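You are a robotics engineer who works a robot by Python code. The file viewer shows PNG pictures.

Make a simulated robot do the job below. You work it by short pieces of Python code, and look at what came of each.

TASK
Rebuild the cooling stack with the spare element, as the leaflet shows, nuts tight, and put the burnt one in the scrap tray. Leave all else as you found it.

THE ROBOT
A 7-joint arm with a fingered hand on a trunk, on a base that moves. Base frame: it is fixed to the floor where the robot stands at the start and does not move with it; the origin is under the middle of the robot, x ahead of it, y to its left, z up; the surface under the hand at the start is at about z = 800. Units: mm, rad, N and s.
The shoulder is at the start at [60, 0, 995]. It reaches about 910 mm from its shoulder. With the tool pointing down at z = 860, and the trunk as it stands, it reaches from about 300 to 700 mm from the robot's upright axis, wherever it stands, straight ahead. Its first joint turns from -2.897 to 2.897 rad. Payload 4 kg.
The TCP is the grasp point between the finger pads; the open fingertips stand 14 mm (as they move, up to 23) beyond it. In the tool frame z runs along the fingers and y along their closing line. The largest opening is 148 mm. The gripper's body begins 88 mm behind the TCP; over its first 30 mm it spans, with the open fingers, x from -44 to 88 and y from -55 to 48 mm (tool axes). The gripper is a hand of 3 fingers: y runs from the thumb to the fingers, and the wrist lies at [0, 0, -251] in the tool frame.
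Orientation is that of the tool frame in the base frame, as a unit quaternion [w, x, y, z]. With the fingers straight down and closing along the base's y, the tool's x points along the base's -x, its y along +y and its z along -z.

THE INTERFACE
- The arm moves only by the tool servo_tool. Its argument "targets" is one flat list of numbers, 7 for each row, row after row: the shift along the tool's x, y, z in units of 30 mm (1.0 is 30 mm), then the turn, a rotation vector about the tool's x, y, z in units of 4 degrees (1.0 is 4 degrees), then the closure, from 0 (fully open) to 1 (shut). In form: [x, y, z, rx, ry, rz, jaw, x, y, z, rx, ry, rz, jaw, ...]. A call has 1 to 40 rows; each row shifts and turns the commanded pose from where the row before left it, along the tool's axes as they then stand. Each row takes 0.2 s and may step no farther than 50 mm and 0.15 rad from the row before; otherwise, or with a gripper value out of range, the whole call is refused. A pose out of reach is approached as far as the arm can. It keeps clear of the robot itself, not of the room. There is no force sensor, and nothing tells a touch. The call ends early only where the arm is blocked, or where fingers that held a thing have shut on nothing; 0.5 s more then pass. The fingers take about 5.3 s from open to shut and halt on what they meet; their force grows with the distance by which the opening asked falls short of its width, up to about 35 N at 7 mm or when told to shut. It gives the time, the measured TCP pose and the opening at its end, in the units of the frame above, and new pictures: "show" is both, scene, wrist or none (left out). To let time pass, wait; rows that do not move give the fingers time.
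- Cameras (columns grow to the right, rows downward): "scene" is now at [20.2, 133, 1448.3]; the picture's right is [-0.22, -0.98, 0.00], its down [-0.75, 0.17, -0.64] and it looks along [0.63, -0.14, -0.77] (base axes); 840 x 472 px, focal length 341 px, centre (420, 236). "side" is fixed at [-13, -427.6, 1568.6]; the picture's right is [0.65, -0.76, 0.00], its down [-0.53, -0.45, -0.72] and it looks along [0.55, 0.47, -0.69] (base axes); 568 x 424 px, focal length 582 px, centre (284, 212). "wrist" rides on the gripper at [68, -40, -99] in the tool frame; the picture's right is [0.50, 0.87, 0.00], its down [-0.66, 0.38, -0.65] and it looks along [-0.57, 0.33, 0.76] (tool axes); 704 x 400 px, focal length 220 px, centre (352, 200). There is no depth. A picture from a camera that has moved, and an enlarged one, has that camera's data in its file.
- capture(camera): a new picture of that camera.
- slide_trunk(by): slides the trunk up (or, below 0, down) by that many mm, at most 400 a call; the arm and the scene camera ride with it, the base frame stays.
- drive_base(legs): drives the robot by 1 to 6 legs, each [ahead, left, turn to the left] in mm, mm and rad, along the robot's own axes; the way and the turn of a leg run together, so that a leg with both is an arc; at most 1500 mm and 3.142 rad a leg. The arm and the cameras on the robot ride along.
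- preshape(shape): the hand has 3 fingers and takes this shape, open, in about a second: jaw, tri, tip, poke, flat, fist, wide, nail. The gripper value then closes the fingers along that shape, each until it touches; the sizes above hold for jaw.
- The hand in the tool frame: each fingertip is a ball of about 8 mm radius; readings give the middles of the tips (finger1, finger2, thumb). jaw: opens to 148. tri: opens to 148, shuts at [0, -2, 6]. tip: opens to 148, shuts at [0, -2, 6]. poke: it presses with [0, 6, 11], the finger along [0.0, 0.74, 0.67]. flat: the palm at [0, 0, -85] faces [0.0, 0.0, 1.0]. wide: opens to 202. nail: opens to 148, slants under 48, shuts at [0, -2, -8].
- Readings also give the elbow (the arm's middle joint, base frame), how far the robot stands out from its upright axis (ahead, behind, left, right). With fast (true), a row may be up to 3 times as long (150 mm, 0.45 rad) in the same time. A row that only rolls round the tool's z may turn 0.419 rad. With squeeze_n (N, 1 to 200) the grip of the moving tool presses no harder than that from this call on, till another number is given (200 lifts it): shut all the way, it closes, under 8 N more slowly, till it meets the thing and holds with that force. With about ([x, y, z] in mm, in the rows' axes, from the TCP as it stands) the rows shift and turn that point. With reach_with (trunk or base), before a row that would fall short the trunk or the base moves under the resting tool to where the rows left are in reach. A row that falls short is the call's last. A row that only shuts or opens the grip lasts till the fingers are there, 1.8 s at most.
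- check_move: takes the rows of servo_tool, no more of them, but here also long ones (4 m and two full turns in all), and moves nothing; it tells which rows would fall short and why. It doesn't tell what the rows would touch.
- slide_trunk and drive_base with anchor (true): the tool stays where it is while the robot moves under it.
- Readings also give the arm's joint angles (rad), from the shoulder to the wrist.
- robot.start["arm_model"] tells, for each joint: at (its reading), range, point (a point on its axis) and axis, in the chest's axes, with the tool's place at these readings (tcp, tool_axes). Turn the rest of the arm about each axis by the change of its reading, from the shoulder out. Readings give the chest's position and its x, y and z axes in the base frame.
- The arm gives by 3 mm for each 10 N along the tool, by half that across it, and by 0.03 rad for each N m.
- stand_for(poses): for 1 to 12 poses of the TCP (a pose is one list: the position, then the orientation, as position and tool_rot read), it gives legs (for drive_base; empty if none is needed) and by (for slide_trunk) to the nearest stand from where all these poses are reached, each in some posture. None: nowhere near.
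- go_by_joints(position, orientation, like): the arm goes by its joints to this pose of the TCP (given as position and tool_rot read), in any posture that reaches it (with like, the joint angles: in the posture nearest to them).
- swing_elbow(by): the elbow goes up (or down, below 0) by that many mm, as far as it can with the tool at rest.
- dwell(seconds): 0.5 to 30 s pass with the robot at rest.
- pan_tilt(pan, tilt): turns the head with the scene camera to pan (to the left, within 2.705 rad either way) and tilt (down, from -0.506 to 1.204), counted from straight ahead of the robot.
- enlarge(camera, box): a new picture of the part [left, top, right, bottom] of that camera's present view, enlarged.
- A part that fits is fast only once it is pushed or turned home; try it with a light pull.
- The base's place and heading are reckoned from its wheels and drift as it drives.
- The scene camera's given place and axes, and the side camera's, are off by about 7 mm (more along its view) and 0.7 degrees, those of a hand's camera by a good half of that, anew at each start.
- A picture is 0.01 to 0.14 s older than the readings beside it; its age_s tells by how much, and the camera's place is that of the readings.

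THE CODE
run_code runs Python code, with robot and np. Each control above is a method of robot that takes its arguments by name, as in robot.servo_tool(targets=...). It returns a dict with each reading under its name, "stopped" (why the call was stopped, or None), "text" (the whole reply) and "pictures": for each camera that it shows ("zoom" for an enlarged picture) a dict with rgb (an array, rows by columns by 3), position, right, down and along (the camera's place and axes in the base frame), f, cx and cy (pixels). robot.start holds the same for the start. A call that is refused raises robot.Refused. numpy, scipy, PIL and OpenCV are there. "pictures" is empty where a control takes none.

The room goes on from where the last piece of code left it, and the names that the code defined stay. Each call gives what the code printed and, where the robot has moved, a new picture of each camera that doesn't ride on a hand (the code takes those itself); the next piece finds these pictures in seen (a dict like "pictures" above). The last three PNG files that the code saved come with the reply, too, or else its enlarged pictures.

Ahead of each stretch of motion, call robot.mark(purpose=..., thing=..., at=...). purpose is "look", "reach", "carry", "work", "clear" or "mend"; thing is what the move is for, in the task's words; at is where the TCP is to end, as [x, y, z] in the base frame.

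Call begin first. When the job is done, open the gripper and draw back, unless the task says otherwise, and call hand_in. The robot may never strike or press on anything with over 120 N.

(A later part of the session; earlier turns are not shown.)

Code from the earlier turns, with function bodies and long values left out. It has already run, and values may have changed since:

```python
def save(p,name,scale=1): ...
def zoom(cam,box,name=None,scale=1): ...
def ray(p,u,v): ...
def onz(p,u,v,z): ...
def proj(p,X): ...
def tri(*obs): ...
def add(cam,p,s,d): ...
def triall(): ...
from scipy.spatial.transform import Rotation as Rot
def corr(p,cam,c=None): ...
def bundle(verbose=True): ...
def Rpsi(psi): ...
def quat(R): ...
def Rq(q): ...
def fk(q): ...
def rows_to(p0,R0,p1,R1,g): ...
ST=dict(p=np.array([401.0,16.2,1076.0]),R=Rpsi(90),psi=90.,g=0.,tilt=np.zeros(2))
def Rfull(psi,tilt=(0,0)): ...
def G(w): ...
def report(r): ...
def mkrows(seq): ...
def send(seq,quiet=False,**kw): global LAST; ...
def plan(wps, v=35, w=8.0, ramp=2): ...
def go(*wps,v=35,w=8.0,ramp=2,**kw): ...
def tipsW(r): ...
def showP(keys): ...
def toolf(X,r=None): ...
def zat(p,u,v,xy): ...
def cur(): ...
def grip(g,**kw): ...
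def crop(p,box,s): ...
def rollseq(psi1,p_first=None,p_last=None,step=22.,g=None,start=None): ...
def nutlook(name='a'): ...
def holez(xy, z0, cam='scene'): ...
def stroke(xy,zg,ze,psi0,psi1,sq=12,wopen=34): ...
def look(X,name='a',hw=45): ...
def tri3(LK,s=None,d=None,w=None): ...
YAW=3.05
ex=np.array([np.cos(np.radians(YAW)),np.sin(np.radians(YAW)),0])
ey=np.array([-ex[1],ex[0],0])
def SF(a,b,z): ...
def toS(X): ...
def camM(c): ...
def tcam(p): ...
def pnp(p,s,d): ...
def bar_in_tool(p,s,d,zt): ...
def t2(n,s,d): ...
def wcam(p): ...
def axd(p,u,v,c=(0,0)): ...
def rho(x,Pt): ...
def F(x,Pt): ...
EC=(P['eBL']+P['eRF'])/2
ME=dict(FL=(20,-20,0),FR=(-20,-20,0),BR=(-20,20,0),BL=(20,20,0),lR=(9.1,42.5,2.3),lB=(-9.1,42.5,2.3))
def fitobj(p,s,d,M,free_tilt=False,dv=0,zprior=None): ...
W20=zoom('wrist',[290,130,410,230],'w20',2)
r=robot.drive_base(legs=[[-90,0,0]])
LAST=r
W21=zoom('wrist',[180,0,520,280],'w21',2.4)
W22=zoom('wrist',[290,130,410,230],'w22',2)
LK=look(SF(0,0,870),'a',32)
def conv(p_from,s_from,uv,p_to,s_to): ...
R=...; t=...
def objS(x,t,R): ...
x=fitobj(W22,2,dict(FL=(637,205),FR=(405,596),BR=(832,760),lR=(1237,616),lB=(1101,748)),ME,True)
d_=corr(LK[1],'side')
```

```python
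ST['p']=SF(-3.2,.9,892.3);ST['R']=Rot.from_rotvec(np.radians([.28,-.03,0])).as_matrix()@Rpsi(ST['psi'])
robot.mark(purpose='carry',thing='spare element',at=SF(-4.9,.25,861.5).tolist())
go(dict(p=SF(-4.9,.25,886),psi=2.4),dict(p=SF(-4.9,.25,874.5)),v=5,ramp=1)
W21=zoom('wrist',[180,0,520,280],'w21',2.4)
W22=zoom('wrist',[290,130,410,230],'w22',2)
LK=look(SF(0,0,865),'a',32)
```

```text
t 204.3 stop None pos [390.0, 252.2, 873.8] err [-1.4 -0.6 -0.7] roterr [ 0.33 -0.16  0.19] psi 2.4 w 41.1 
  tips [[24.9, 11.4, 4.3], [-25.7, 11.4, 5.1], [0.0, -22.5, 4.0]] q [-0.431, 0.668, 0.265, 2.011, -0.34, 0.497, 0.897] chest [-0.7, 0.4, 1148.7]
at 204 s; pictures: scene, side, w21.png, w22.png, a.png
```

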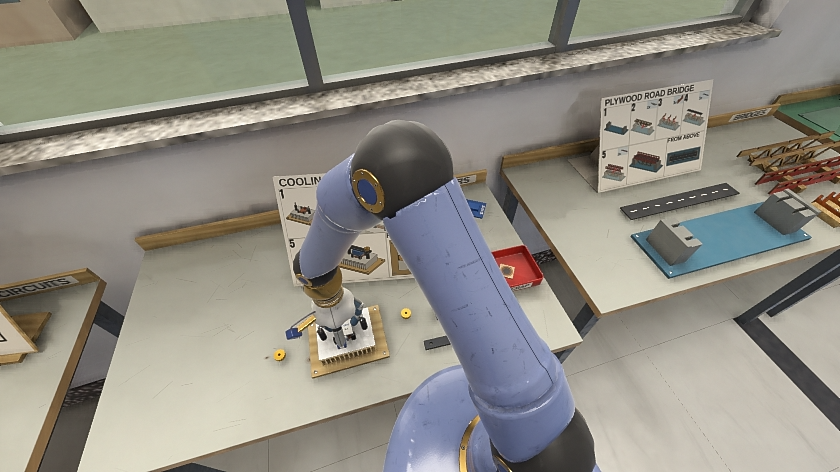

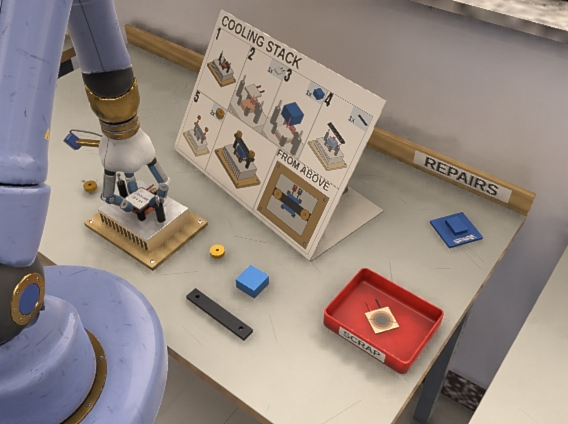

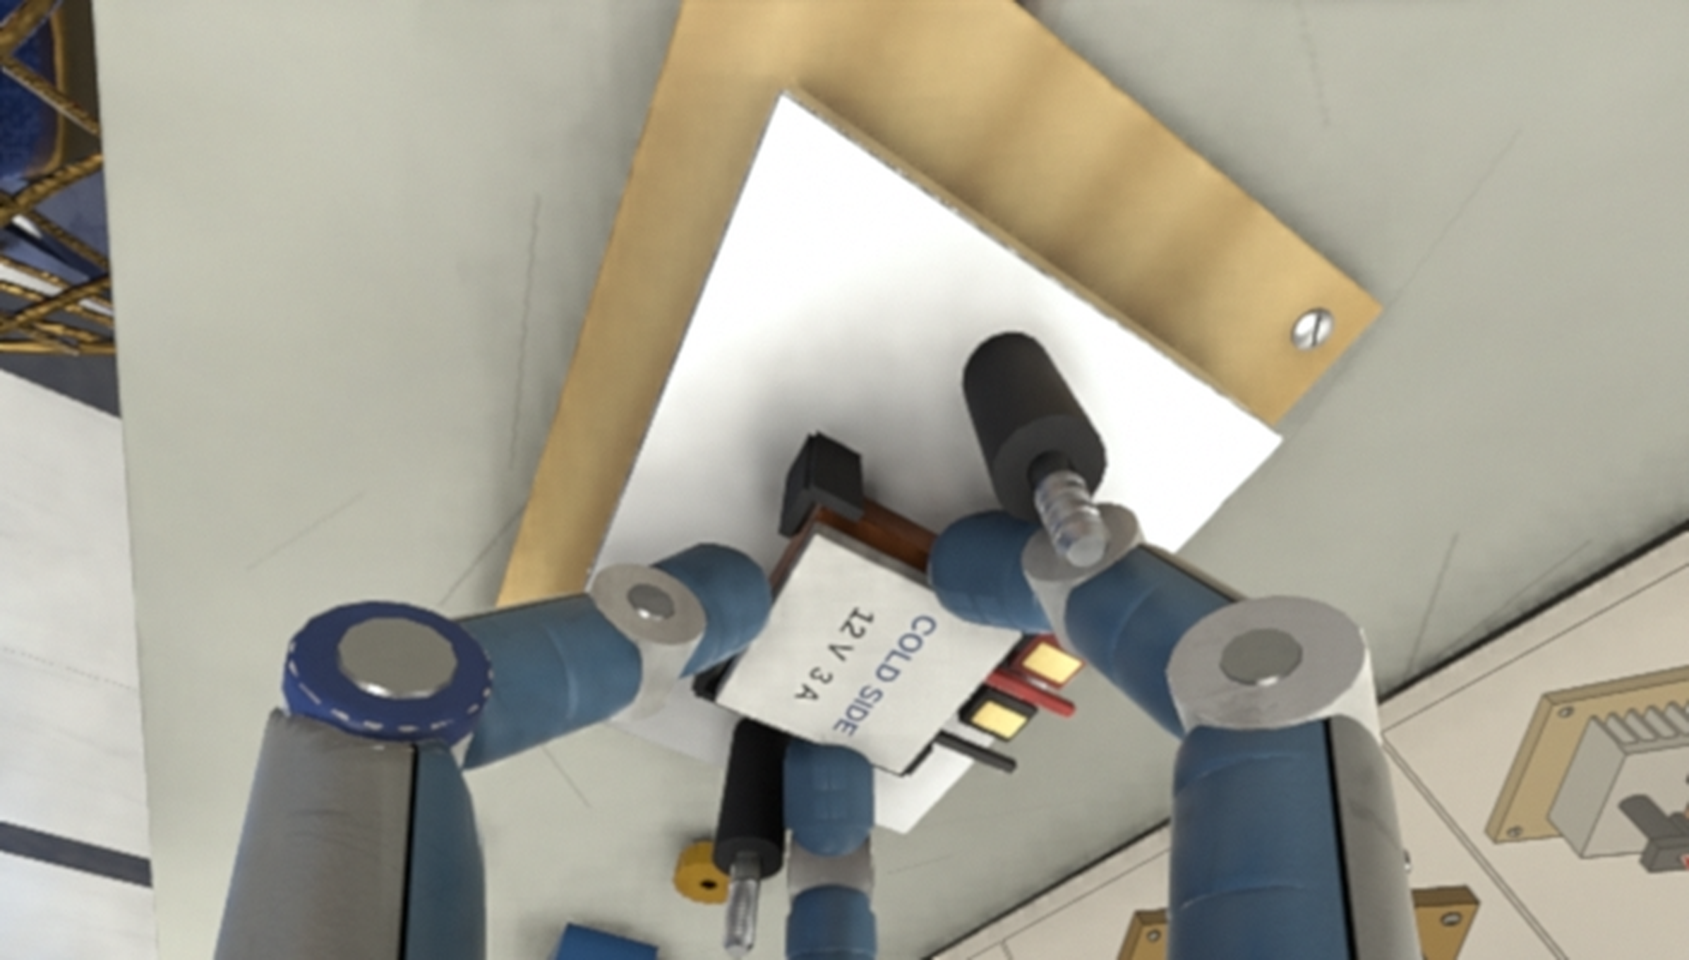

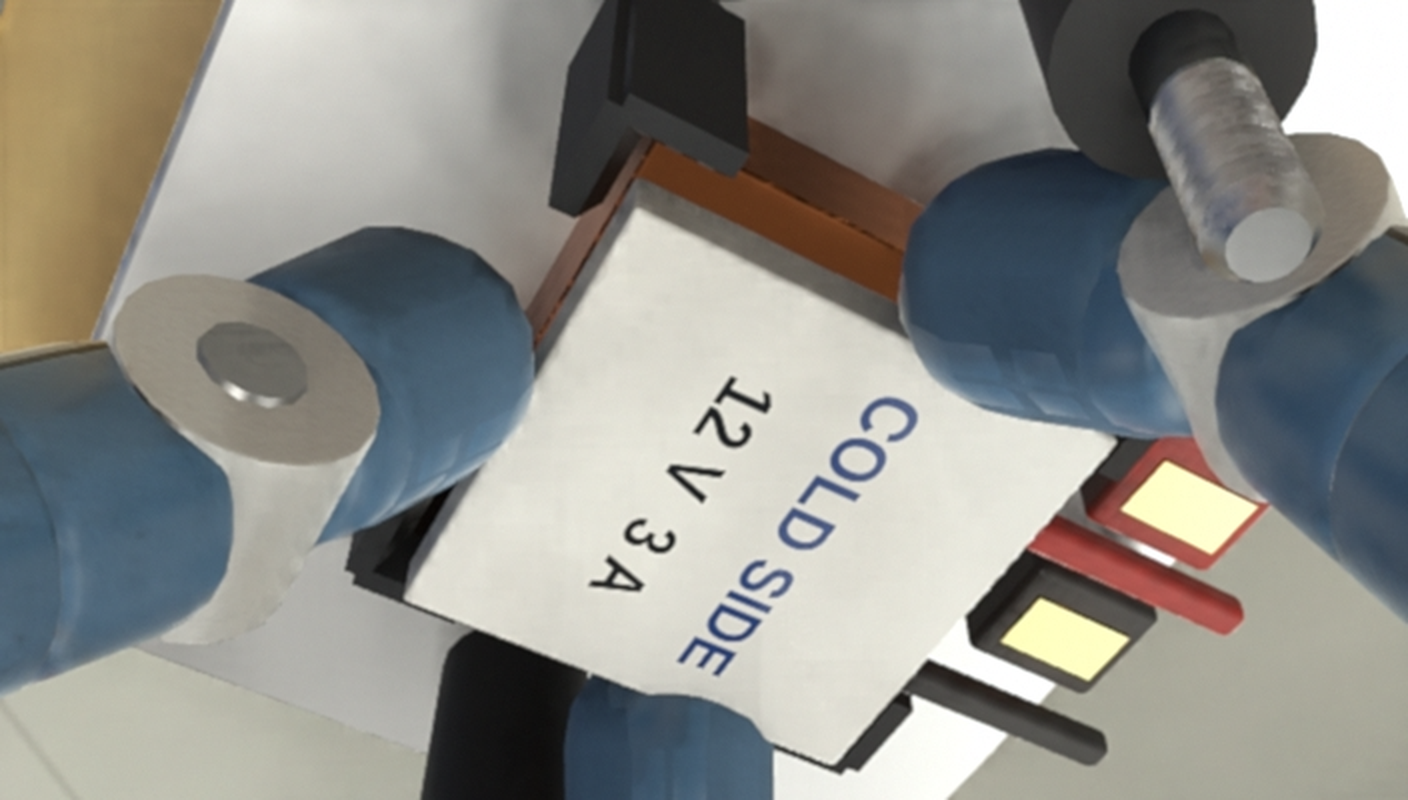

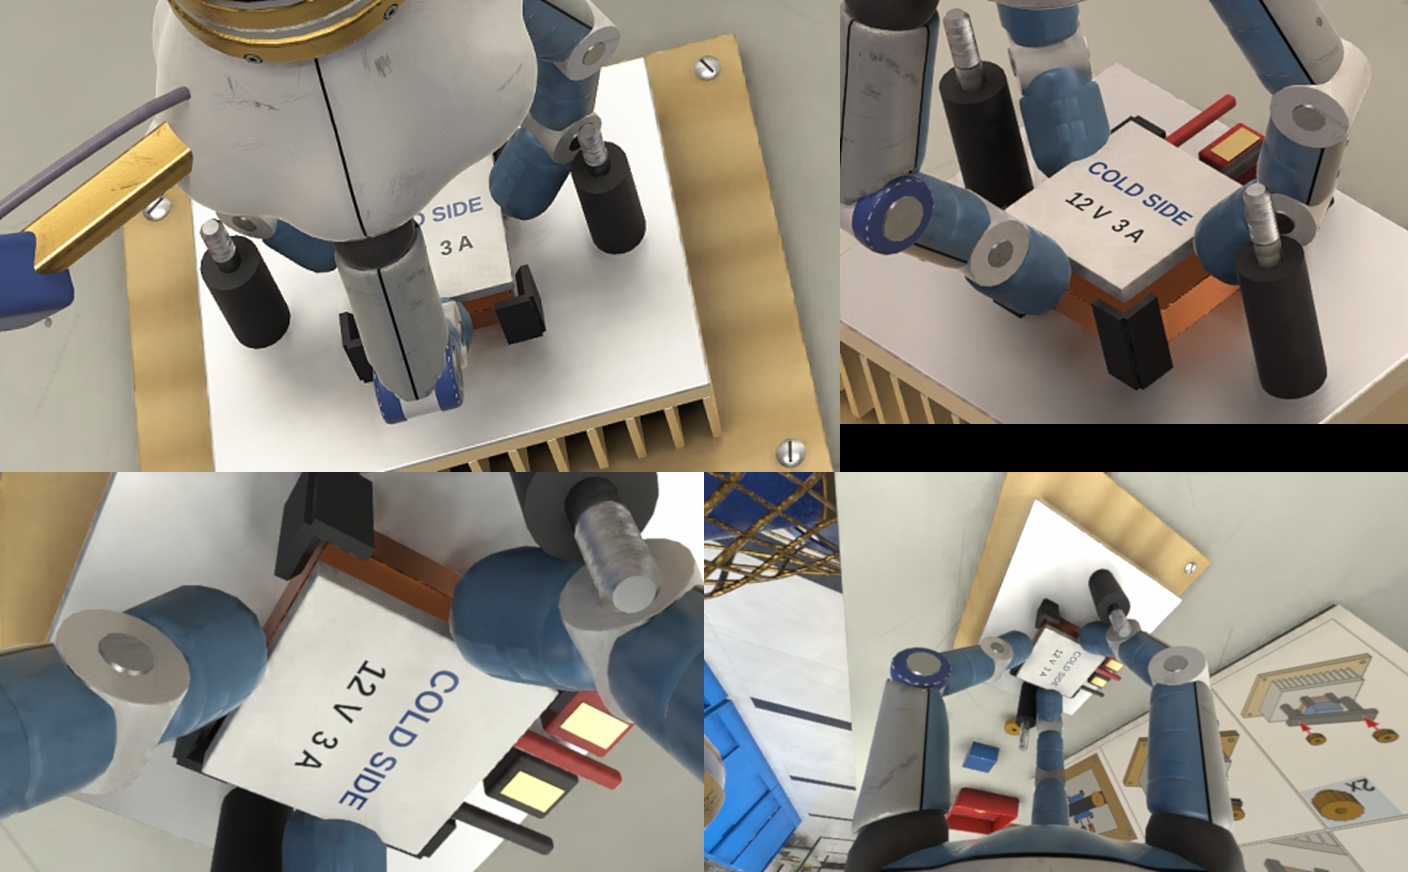

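```python
c,t,R=pnp(W21,2.4,dict(studL=conv(W22,2,(1269,245),W21,2.4),studR=(738,947),hsFL=(783,92),hsBL=(1284,438),hsBR=(906,834),scBL=(1312,328),bBL=(1384,307)))
c22=dict(c);c22.update({k:W22[k] for k in ('f','cx','cy')});d_=corr(LK[1],'side')
E=[tri((c22,w[0]/2,w[1]/2),(d_,d[0]-840,d[1])) for w,d in [((637,208),(1005,213)),((404,598),(1122,291)),((1117,440),(1130,120))]]
for X,e in E: print(toS(X).round(1),round(e[0],2))
cen=toS((E[1][0]+E[2][0])/2);print(cen)
assert np.hypot(cen[0]+.6,cen[1])<1.5
p1=ST['p']+ex*(-.6-cen[0])*.7-ey*cen[1]*.7+[0,0,857.4-cen[2]]
go(dict(p=[p1[0],p1[1],ST['p'][2]-3]),dict(p=p1),v=3,ramp=1)
W22=zoom('wrist',[290,130,410,230],'w22',2)
LK=look(SF(0,0,865),'a',32)
```

```text
pnp res 2.5 TCP(S) [ -4.8  -0.3 873.1] cmd(S) [ -4.9   0.3 874.5] roterr [ 0.17 -0.01 -0.01]
[-19.7  18.9 869.1] 0.51
[-20.4 -20.8 869.2] 0.18
[ 19.4  19.7 869.4] 0.11
[ -0.521  -0.59  869.296]
t 205.7 stop None pos [389.9, 251.2, 861.2] err [-1.4 -2.  -1.4] roterr [ 0.24 -0.08  0.19] psi 2.4 w 41.1 
  tips [[24.9, 11.4, 4.3], [-25.7, 11.4, 5.1], [0.0, -22.5, 4.0]] q [-0.443, 0.696, 0.251, 2.007, -0.349, 0.473, 0.906] chest [-0.7, 0.4, 1148.7]
at 206 s; pictures: scene, side, w22.png, a.png
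```

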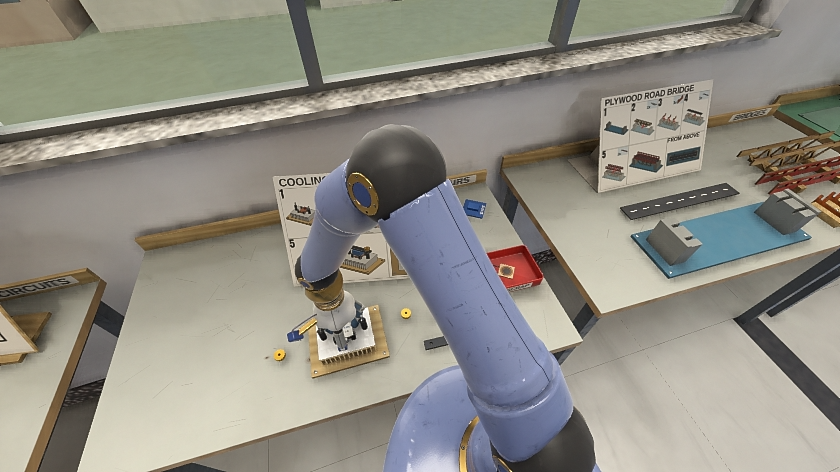

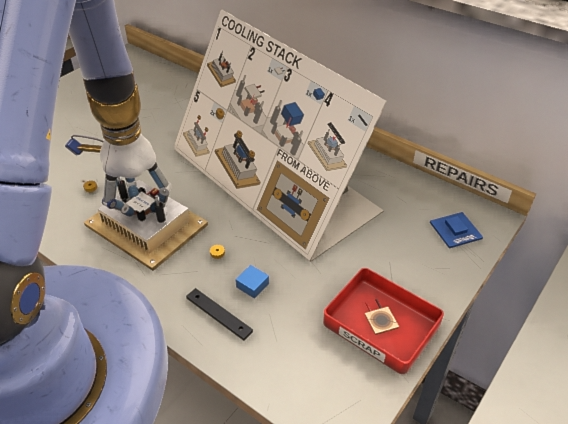

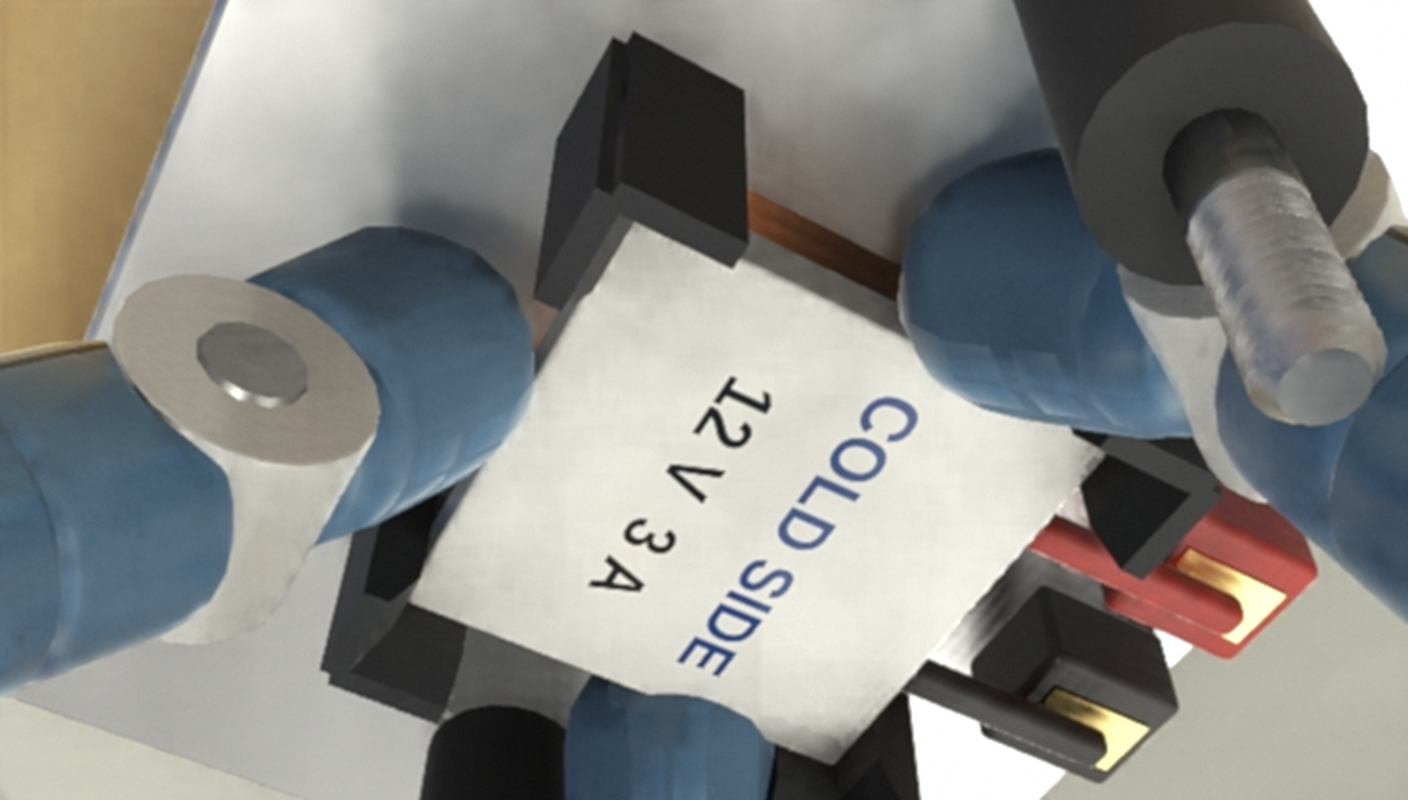

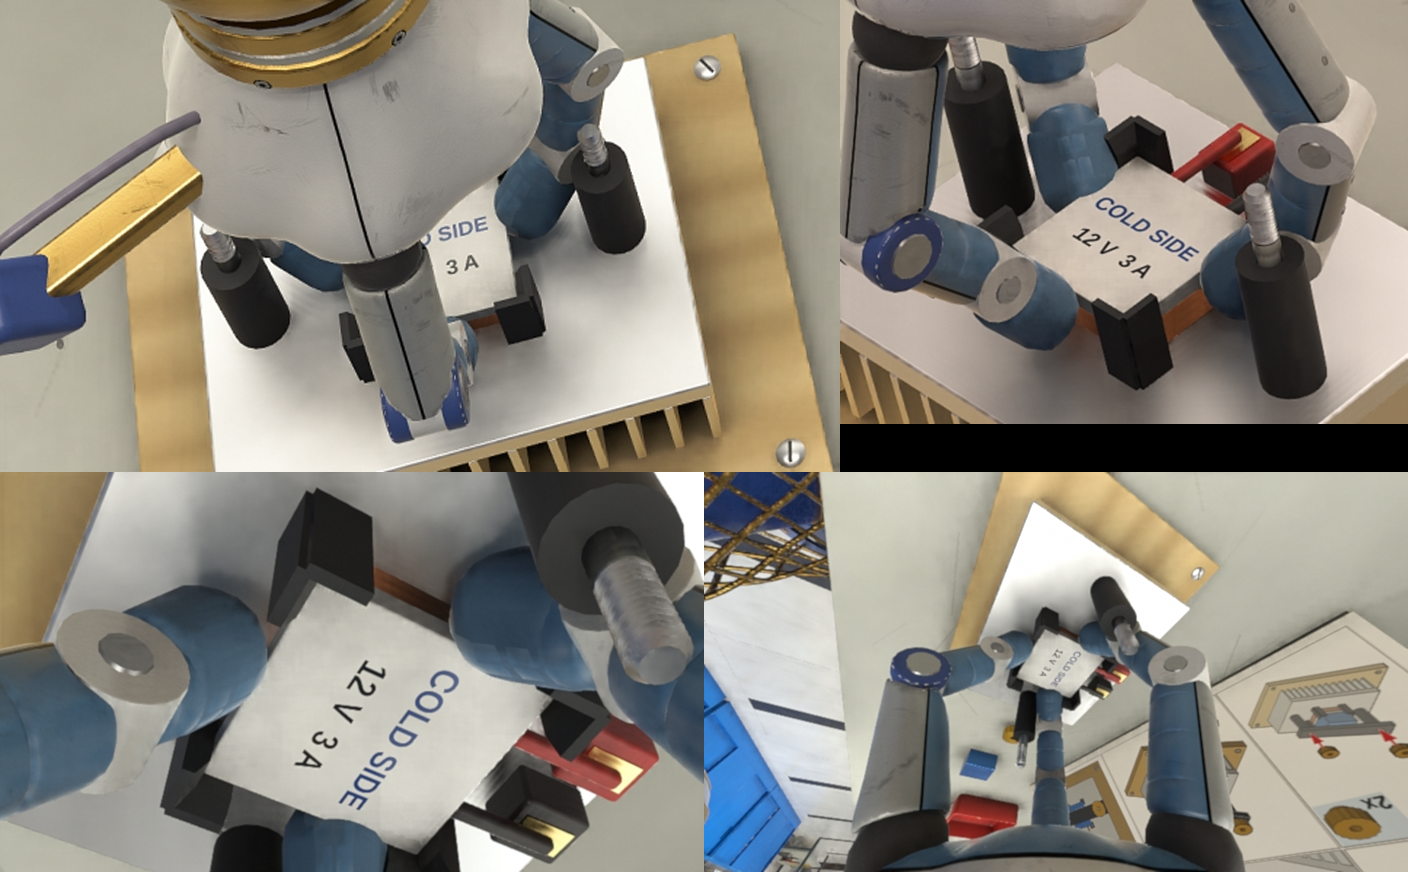

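```python
robot.mark(purpose='clear',thing='spare element',at=SF(-8.2,.6,925).tolist())
s=cur();s[6]=G(53);S=[]
for a in (.3,1.3,1.7,0,0):
    s=s.copy();s[:3]-=a*ex;S.append(s)
send(S)
assert LAST['fingertips'][0][0]-LAST['fingertips'][1][0]>57
go(dict(p=ST['p']+[0,0,18],v=7),dict(p=ST['p']+[0,0,64],v=20),dict(p=[398,185,940]),dict(p=[415,40,900],g=G(62)),dict(p=[416,8,858],psi=3.4,v=20))
W23=zoom('wrist',[250,80,450,240],'w23',2)
LK=look([420,7,820],'a',40)
Se2=zoom('scene',[310,305,385,365]);De2=zoom('side',[108,172,174,226]);save(np.hstack([Se2['rgb'][:424,150:700],De2['rgb']]),'b.png',1.5)
```

```text
t 207.7 stop None pos [387.6, 252.1, 862.0] err [-0.4 -0.9 -0.6] roterr [ 0.33 -0.16  0.19] psi 2.4 w 54.0 
  tips [[30.1, 18.2, 6.1], [-30.5, 16.1, 5.6], [-0.4, -33.7, 6.0]] q [-0.449, 0.693, 0.25, 2.016, -0.349, 0.466, 0.913] chest [-0.8, 0.4, 1148.7]
t 211.4 stop None pos [414.9, 6.7, 857.3] err [-1.1 -1.3 -0.7] roterr [ 0.17 -0.32 -0.32] psi 3.4 w 61.7 
  tips [[32.9, 19.4, 7.0], [-33.1, 19.0, 6.3], [-0.1, -37.8, 6.2]] q [0.166, 0.618, 0.208, 2.231, -0.377, 0.323, 0.311] chest [-1.3, 0.1, 1150.1]
at 212 s; pictures: scene, side, w23.png, a.png, b.png
```

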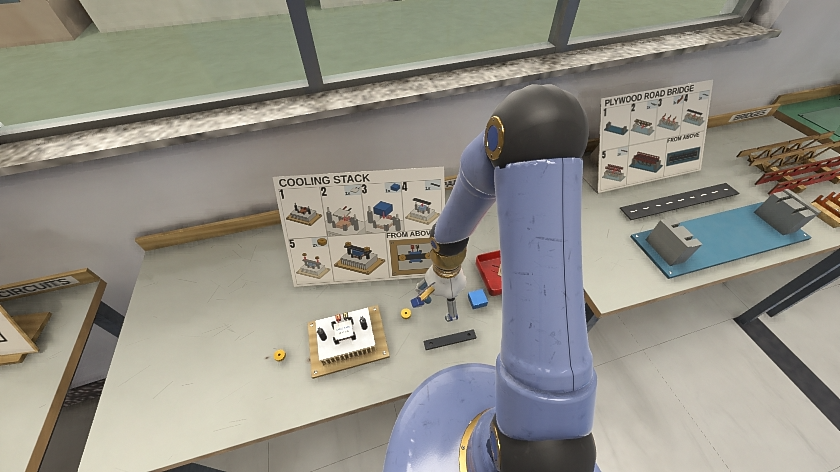

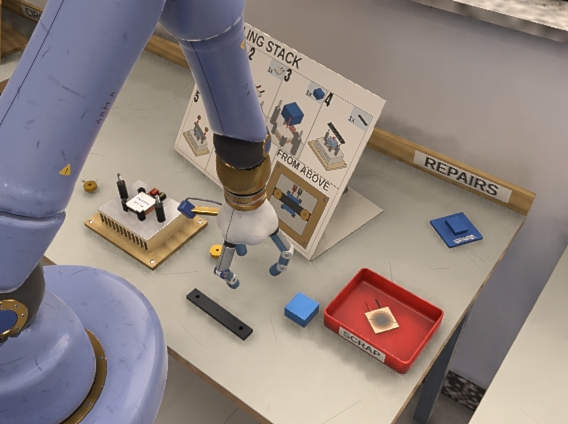

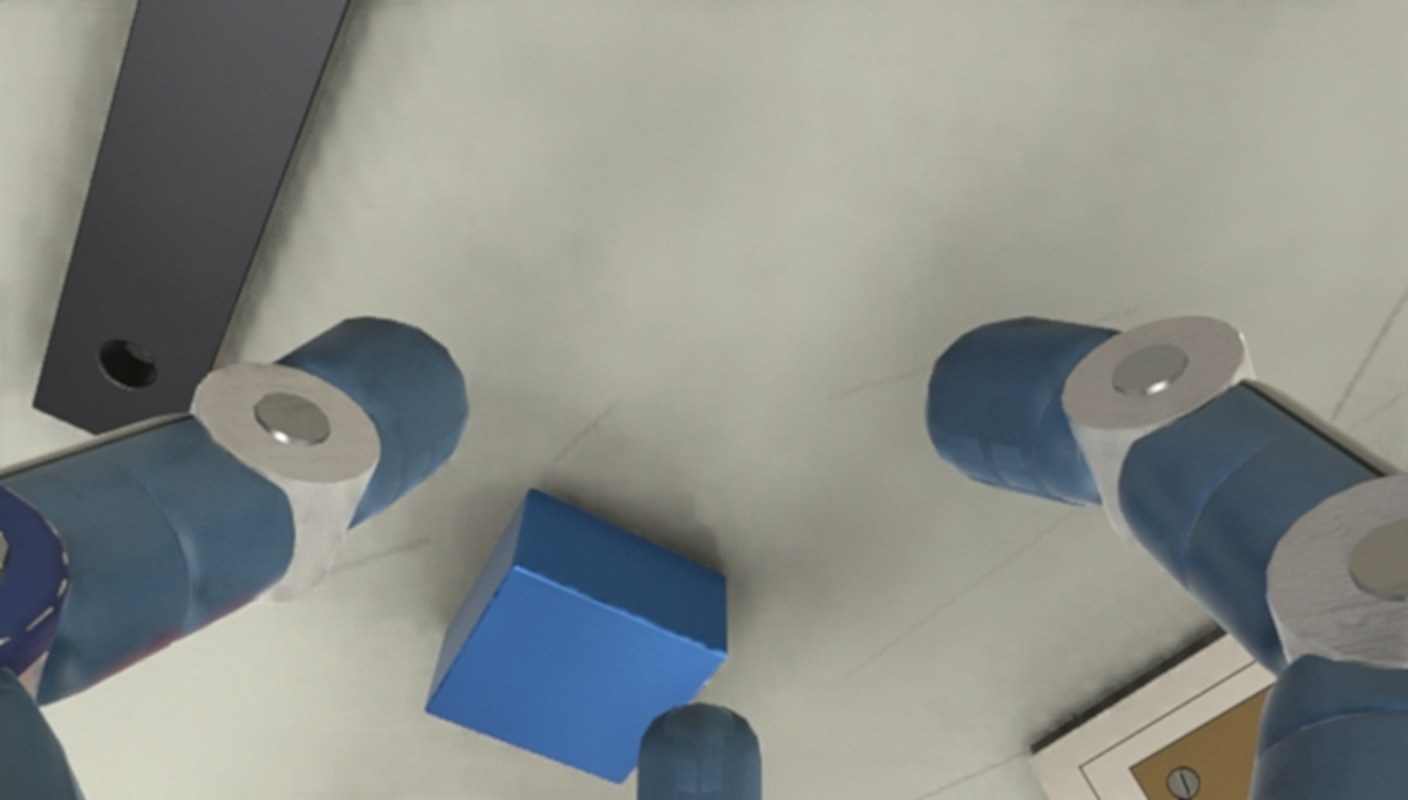

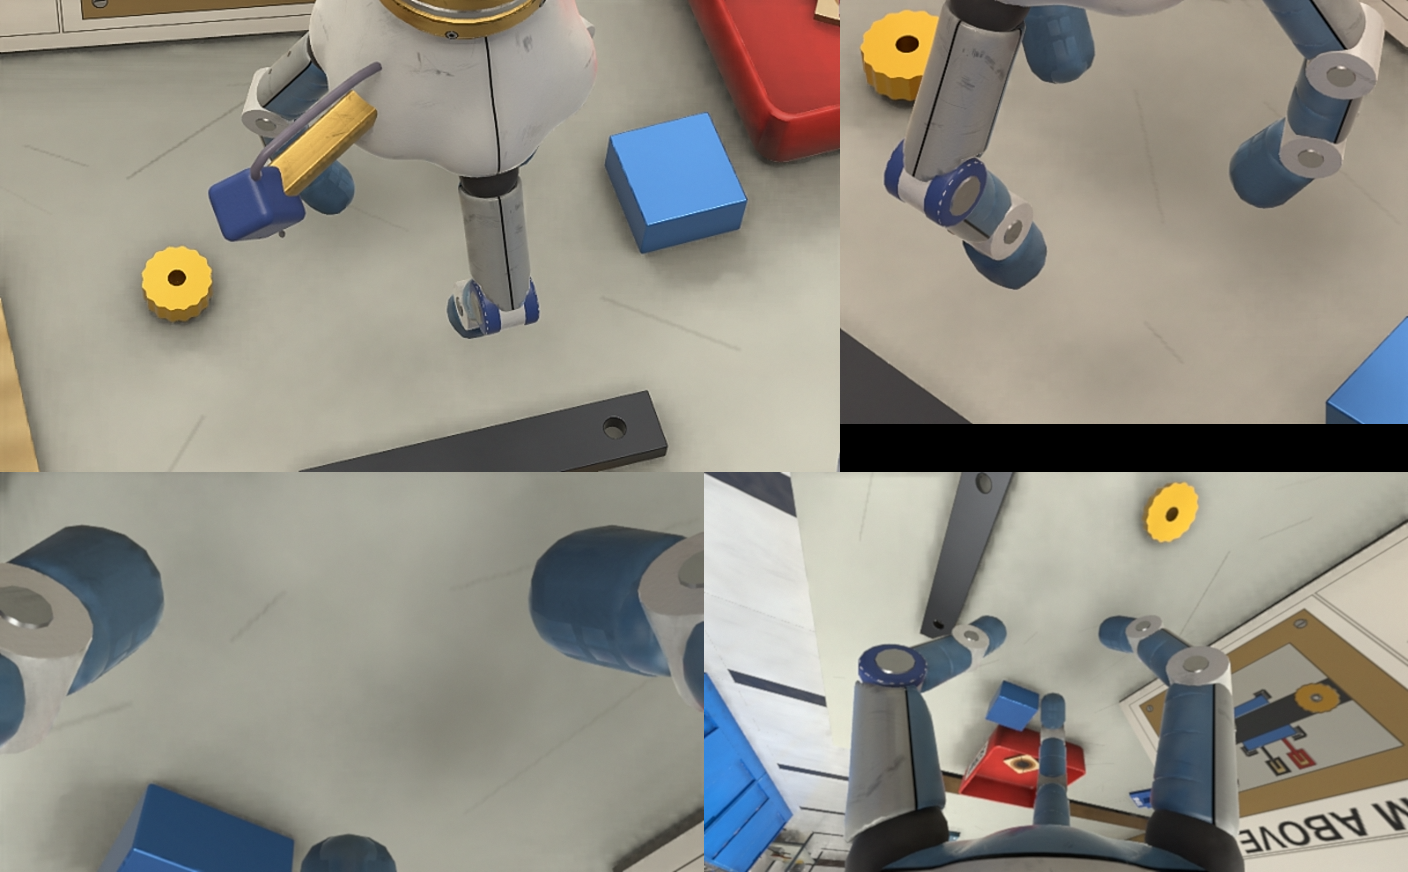

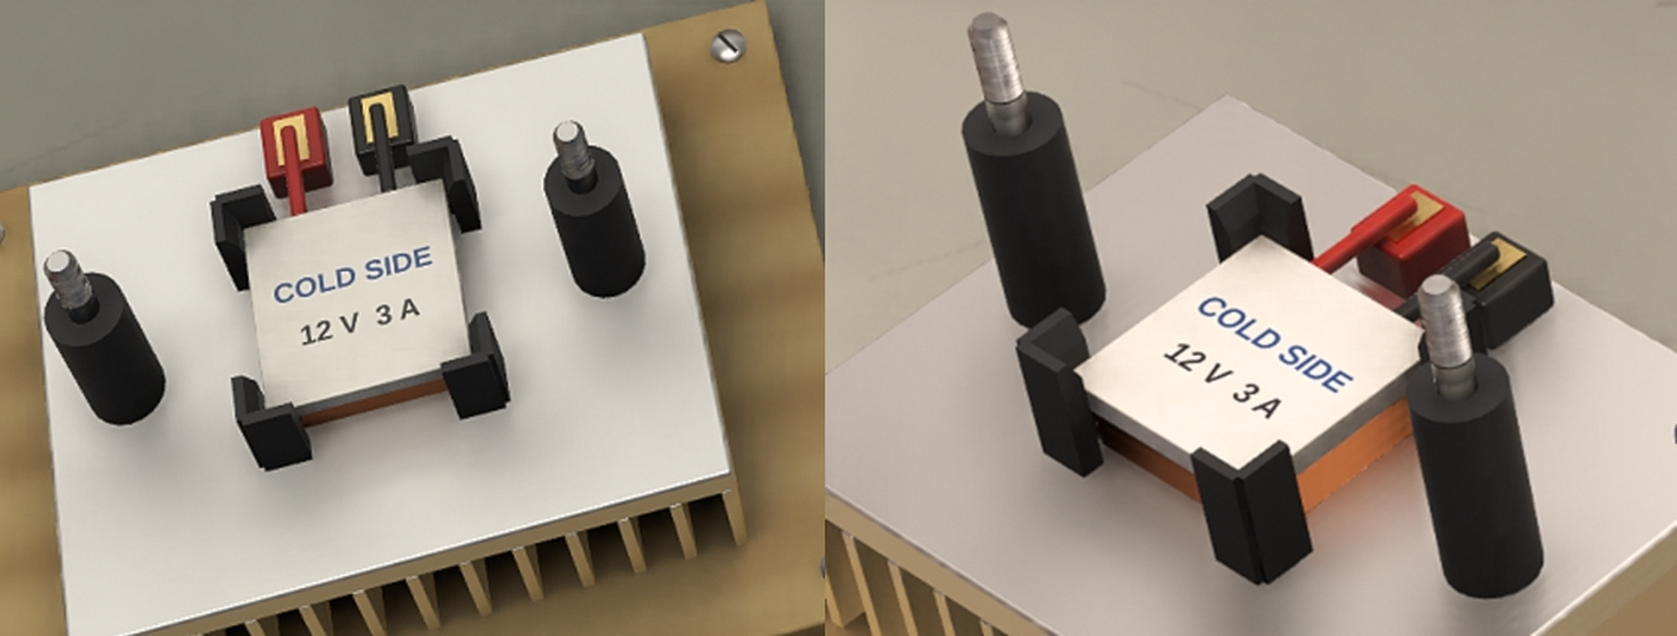

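```python
MB=dict(FL=(19.7,-19.7,0),FR=(-19.7,-19.7,0),BR=(-19.7,19.7,0),BL=(19.7,19.7,0),FLb=(19.7,-19.7,21.2),BLb=(19.7,19.7,21.2))
x=fitobj(W23,2,dict(FL=(516,567),FR=(425,711),BR=(622,783),BL=(728,655),FLb=(531,488),BLb=(726,576)),MB,zprior=(37,.3))
print(ST['p']+ST['R']@x[:3])
LK=look([425,-90,820],'a',40)
zoom('side',[60,150,460,400],'b',2.4)
```

```text
pos [-58.61   6.91  36.9 ] rot [0.01 0.   0.34] res 1.2
[426.376 -50.098 821.097]
at 212 s; pictures: a.png, b.png
```

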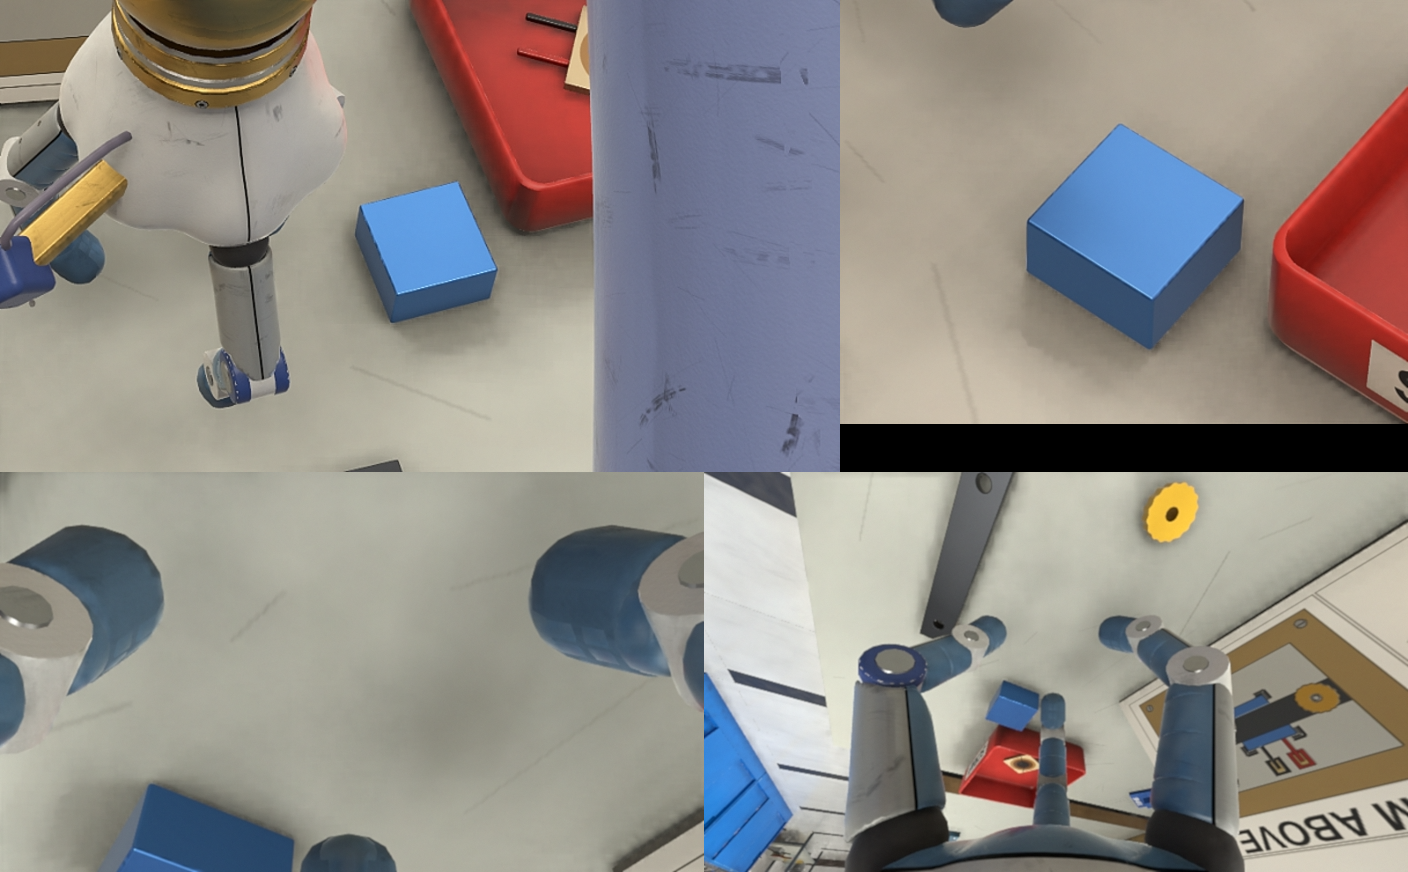

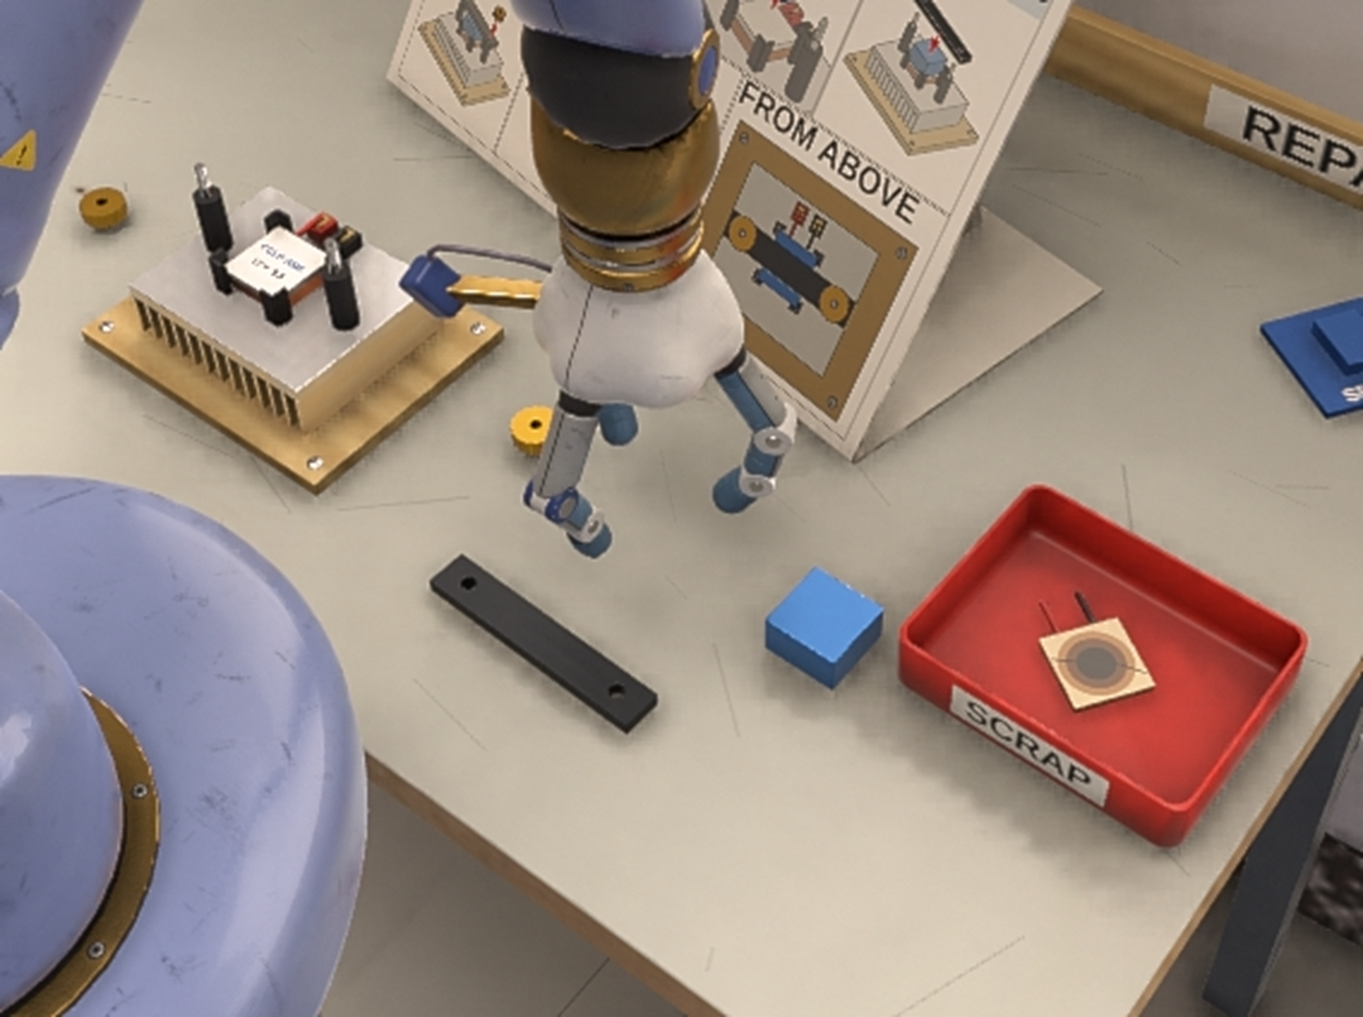

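```python
d_=corr(LK[1],'side')
Bc=np.array([onz(d_,u-840,v,820.7) for u,v in [(1027,221),(1153,300),(1244,201),(1120,123)]]);print(Bc,Bc.mean(0))
e1=Bc[3]-Bc[0]+Bc[2]-Bc[1];e2=Bc[0]-Bc[1]+Bc[3]-Bc[2];print(np.degrees(np.arctan2(e1[1],e1[0])),np.degrees(np.arctan2(-e2[0],e2[1])),np.linalg.norm(e1)/2,np.linalg.norm(e2)/2)
print(tri3(LK,(497,269),(1153,300)),tri3(LK,(523,184),(1276,243)))
print([onz(d_,u-840,v,z).round(1) for u,v,z in [(1275,238,834),(1407,88,834),(1272,325,800)]])
W23=zoom('wrist',[250,170,370,270],'w23',2)
```

```text
[[ 407.041  -72.515  820.7  ]
 [ 408.952 -111.954  820.7  ]
 [ 447.593 -110.586  820.7  ]
 [ 446.472  -70.753  820.7  ]] [427.515 -91.452 820.7  ]
2.296643021937859 2.1905429294986436 39.06744692309701 39.66487919840441
(array([ 407.984, -112.311,  821.402]), [0.4982627084961952, 0.4982627084960923]) (array([ 433.758, -130.095,  833.712]), [0.6769479382843232, 0.6769479382844656])
[array([ 435.4, -129. ,  834. ]), array([ 494.8, -126.2,  834. ]), array([ 434.3, -131. ,  800. ])]
at 212 s; pictures: w23.png
```

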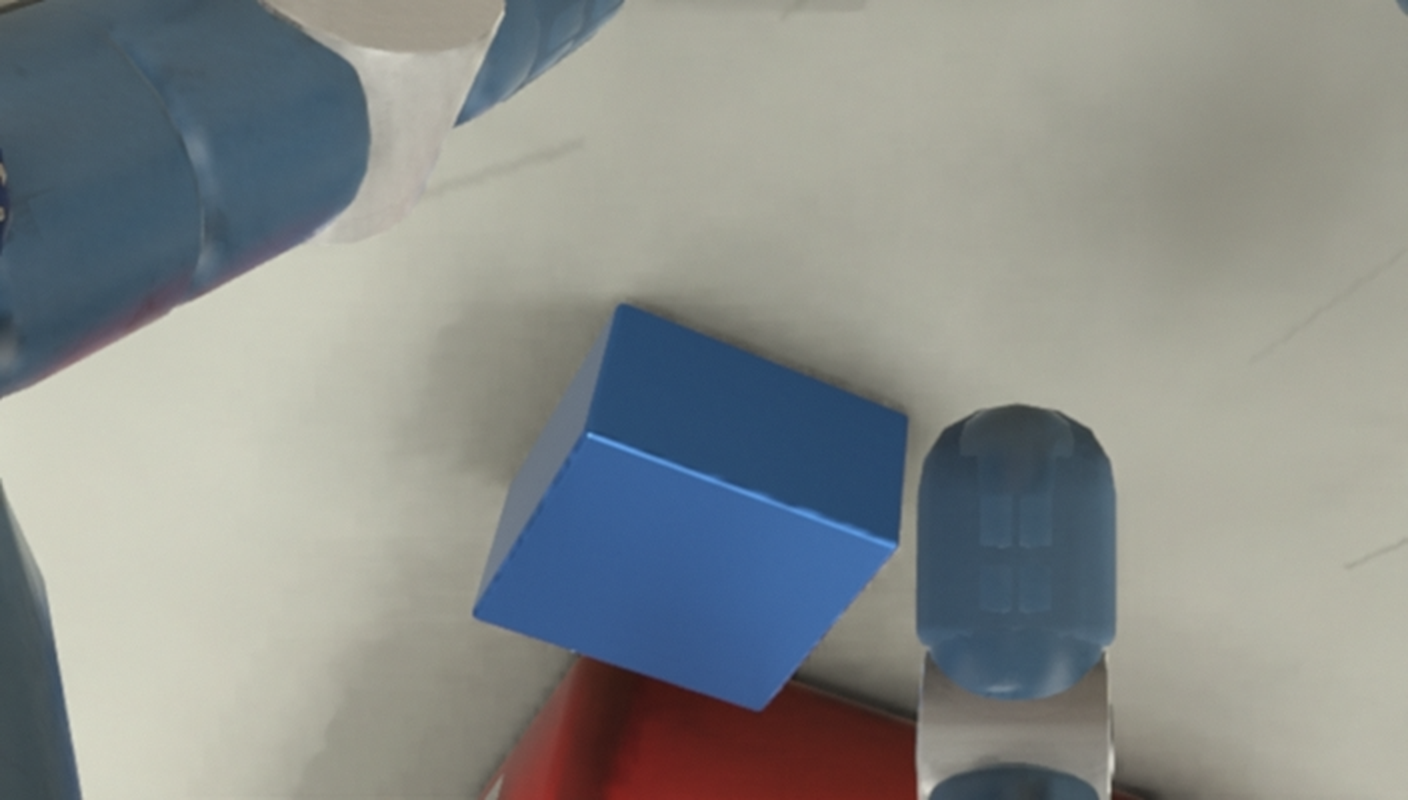

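```python
S=plan([dict(p=[422,-30,868],psi=70),dict(p=[434,-86,866],psi=160,g=G(56)),dict(p=[435.6,-90.8,848],psi=182.4)])
ck=robot.check_move(targets=mkrows(S))['text'];print(len(S),ck)
if ck.startswith('every'):
    robot.mark(purpose='reach',thing='blue block',at=[435.3,-91.4,822.7])
    r=send(S);print(r['text'])
    W23=zoom('wrist',[280,110,420,230],'w23',2)
    LK=look([427,-92,820],'a',40)
```

```text
25 every row is in reach
fingertips at the last pose, as now bent (base frame): [[416.0, -125.0, 841.0], [413.0, -59.0, 841.0], [471.0, -90.0, 841.0]]
t 217.1 stop None pos [434.0, -92.7, 847.6] err [-1.6 -1.9 -0.4] roterr [ 0.16  0.   -0.29] psi 182.4 w 57.4 
  tips [[32.3, 18.3, 5.6], [-31.6, 17.8, 5.9], [-0.2, -35.6, 5.0]] q [0.955, 0.923, 0.86, 2.112, -1.176, 0.71, -2.454] chest [-1.2, 0.0, 1150.2]
time_s: 217.1
position: [434.0, -92.7, 847.6]
tool_rot: [-0.001, 0.72, -0.694, -0.001]
grip_width: 57.4
shape: jaw
fingertips: [[32.3, 18.3, 5.6], [-31.6, 17.8, 5.9], [-0.2, -35.6, 5.0]]
joint angles: [0.955, 0.923, 0.86, 2.112, -1.176, 0.71, -2.454]
elbow: [244.3, -216.0, 1329.5]
joints allow a turn about the tool's z of: [6.283, -0.524]
trunk travel left (down, up): [-584.0, 6.0]
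robot x, y, heading: [-1.6, 1.5, -0.005]
stands out: [509.0, 285.0, 323.0, 295.0]
chest position: [-1.2, 0.0, 1150.2]
chest axes: [[1.0, -0.0016, -0.0001], [0.0016, 1.0, 0.0], [0.0001, 0.0, 1.0]]
head pan, tilt: [-0.222, 0.874]
at 217 s; pictures: scene, side, w23.png, a.png
```

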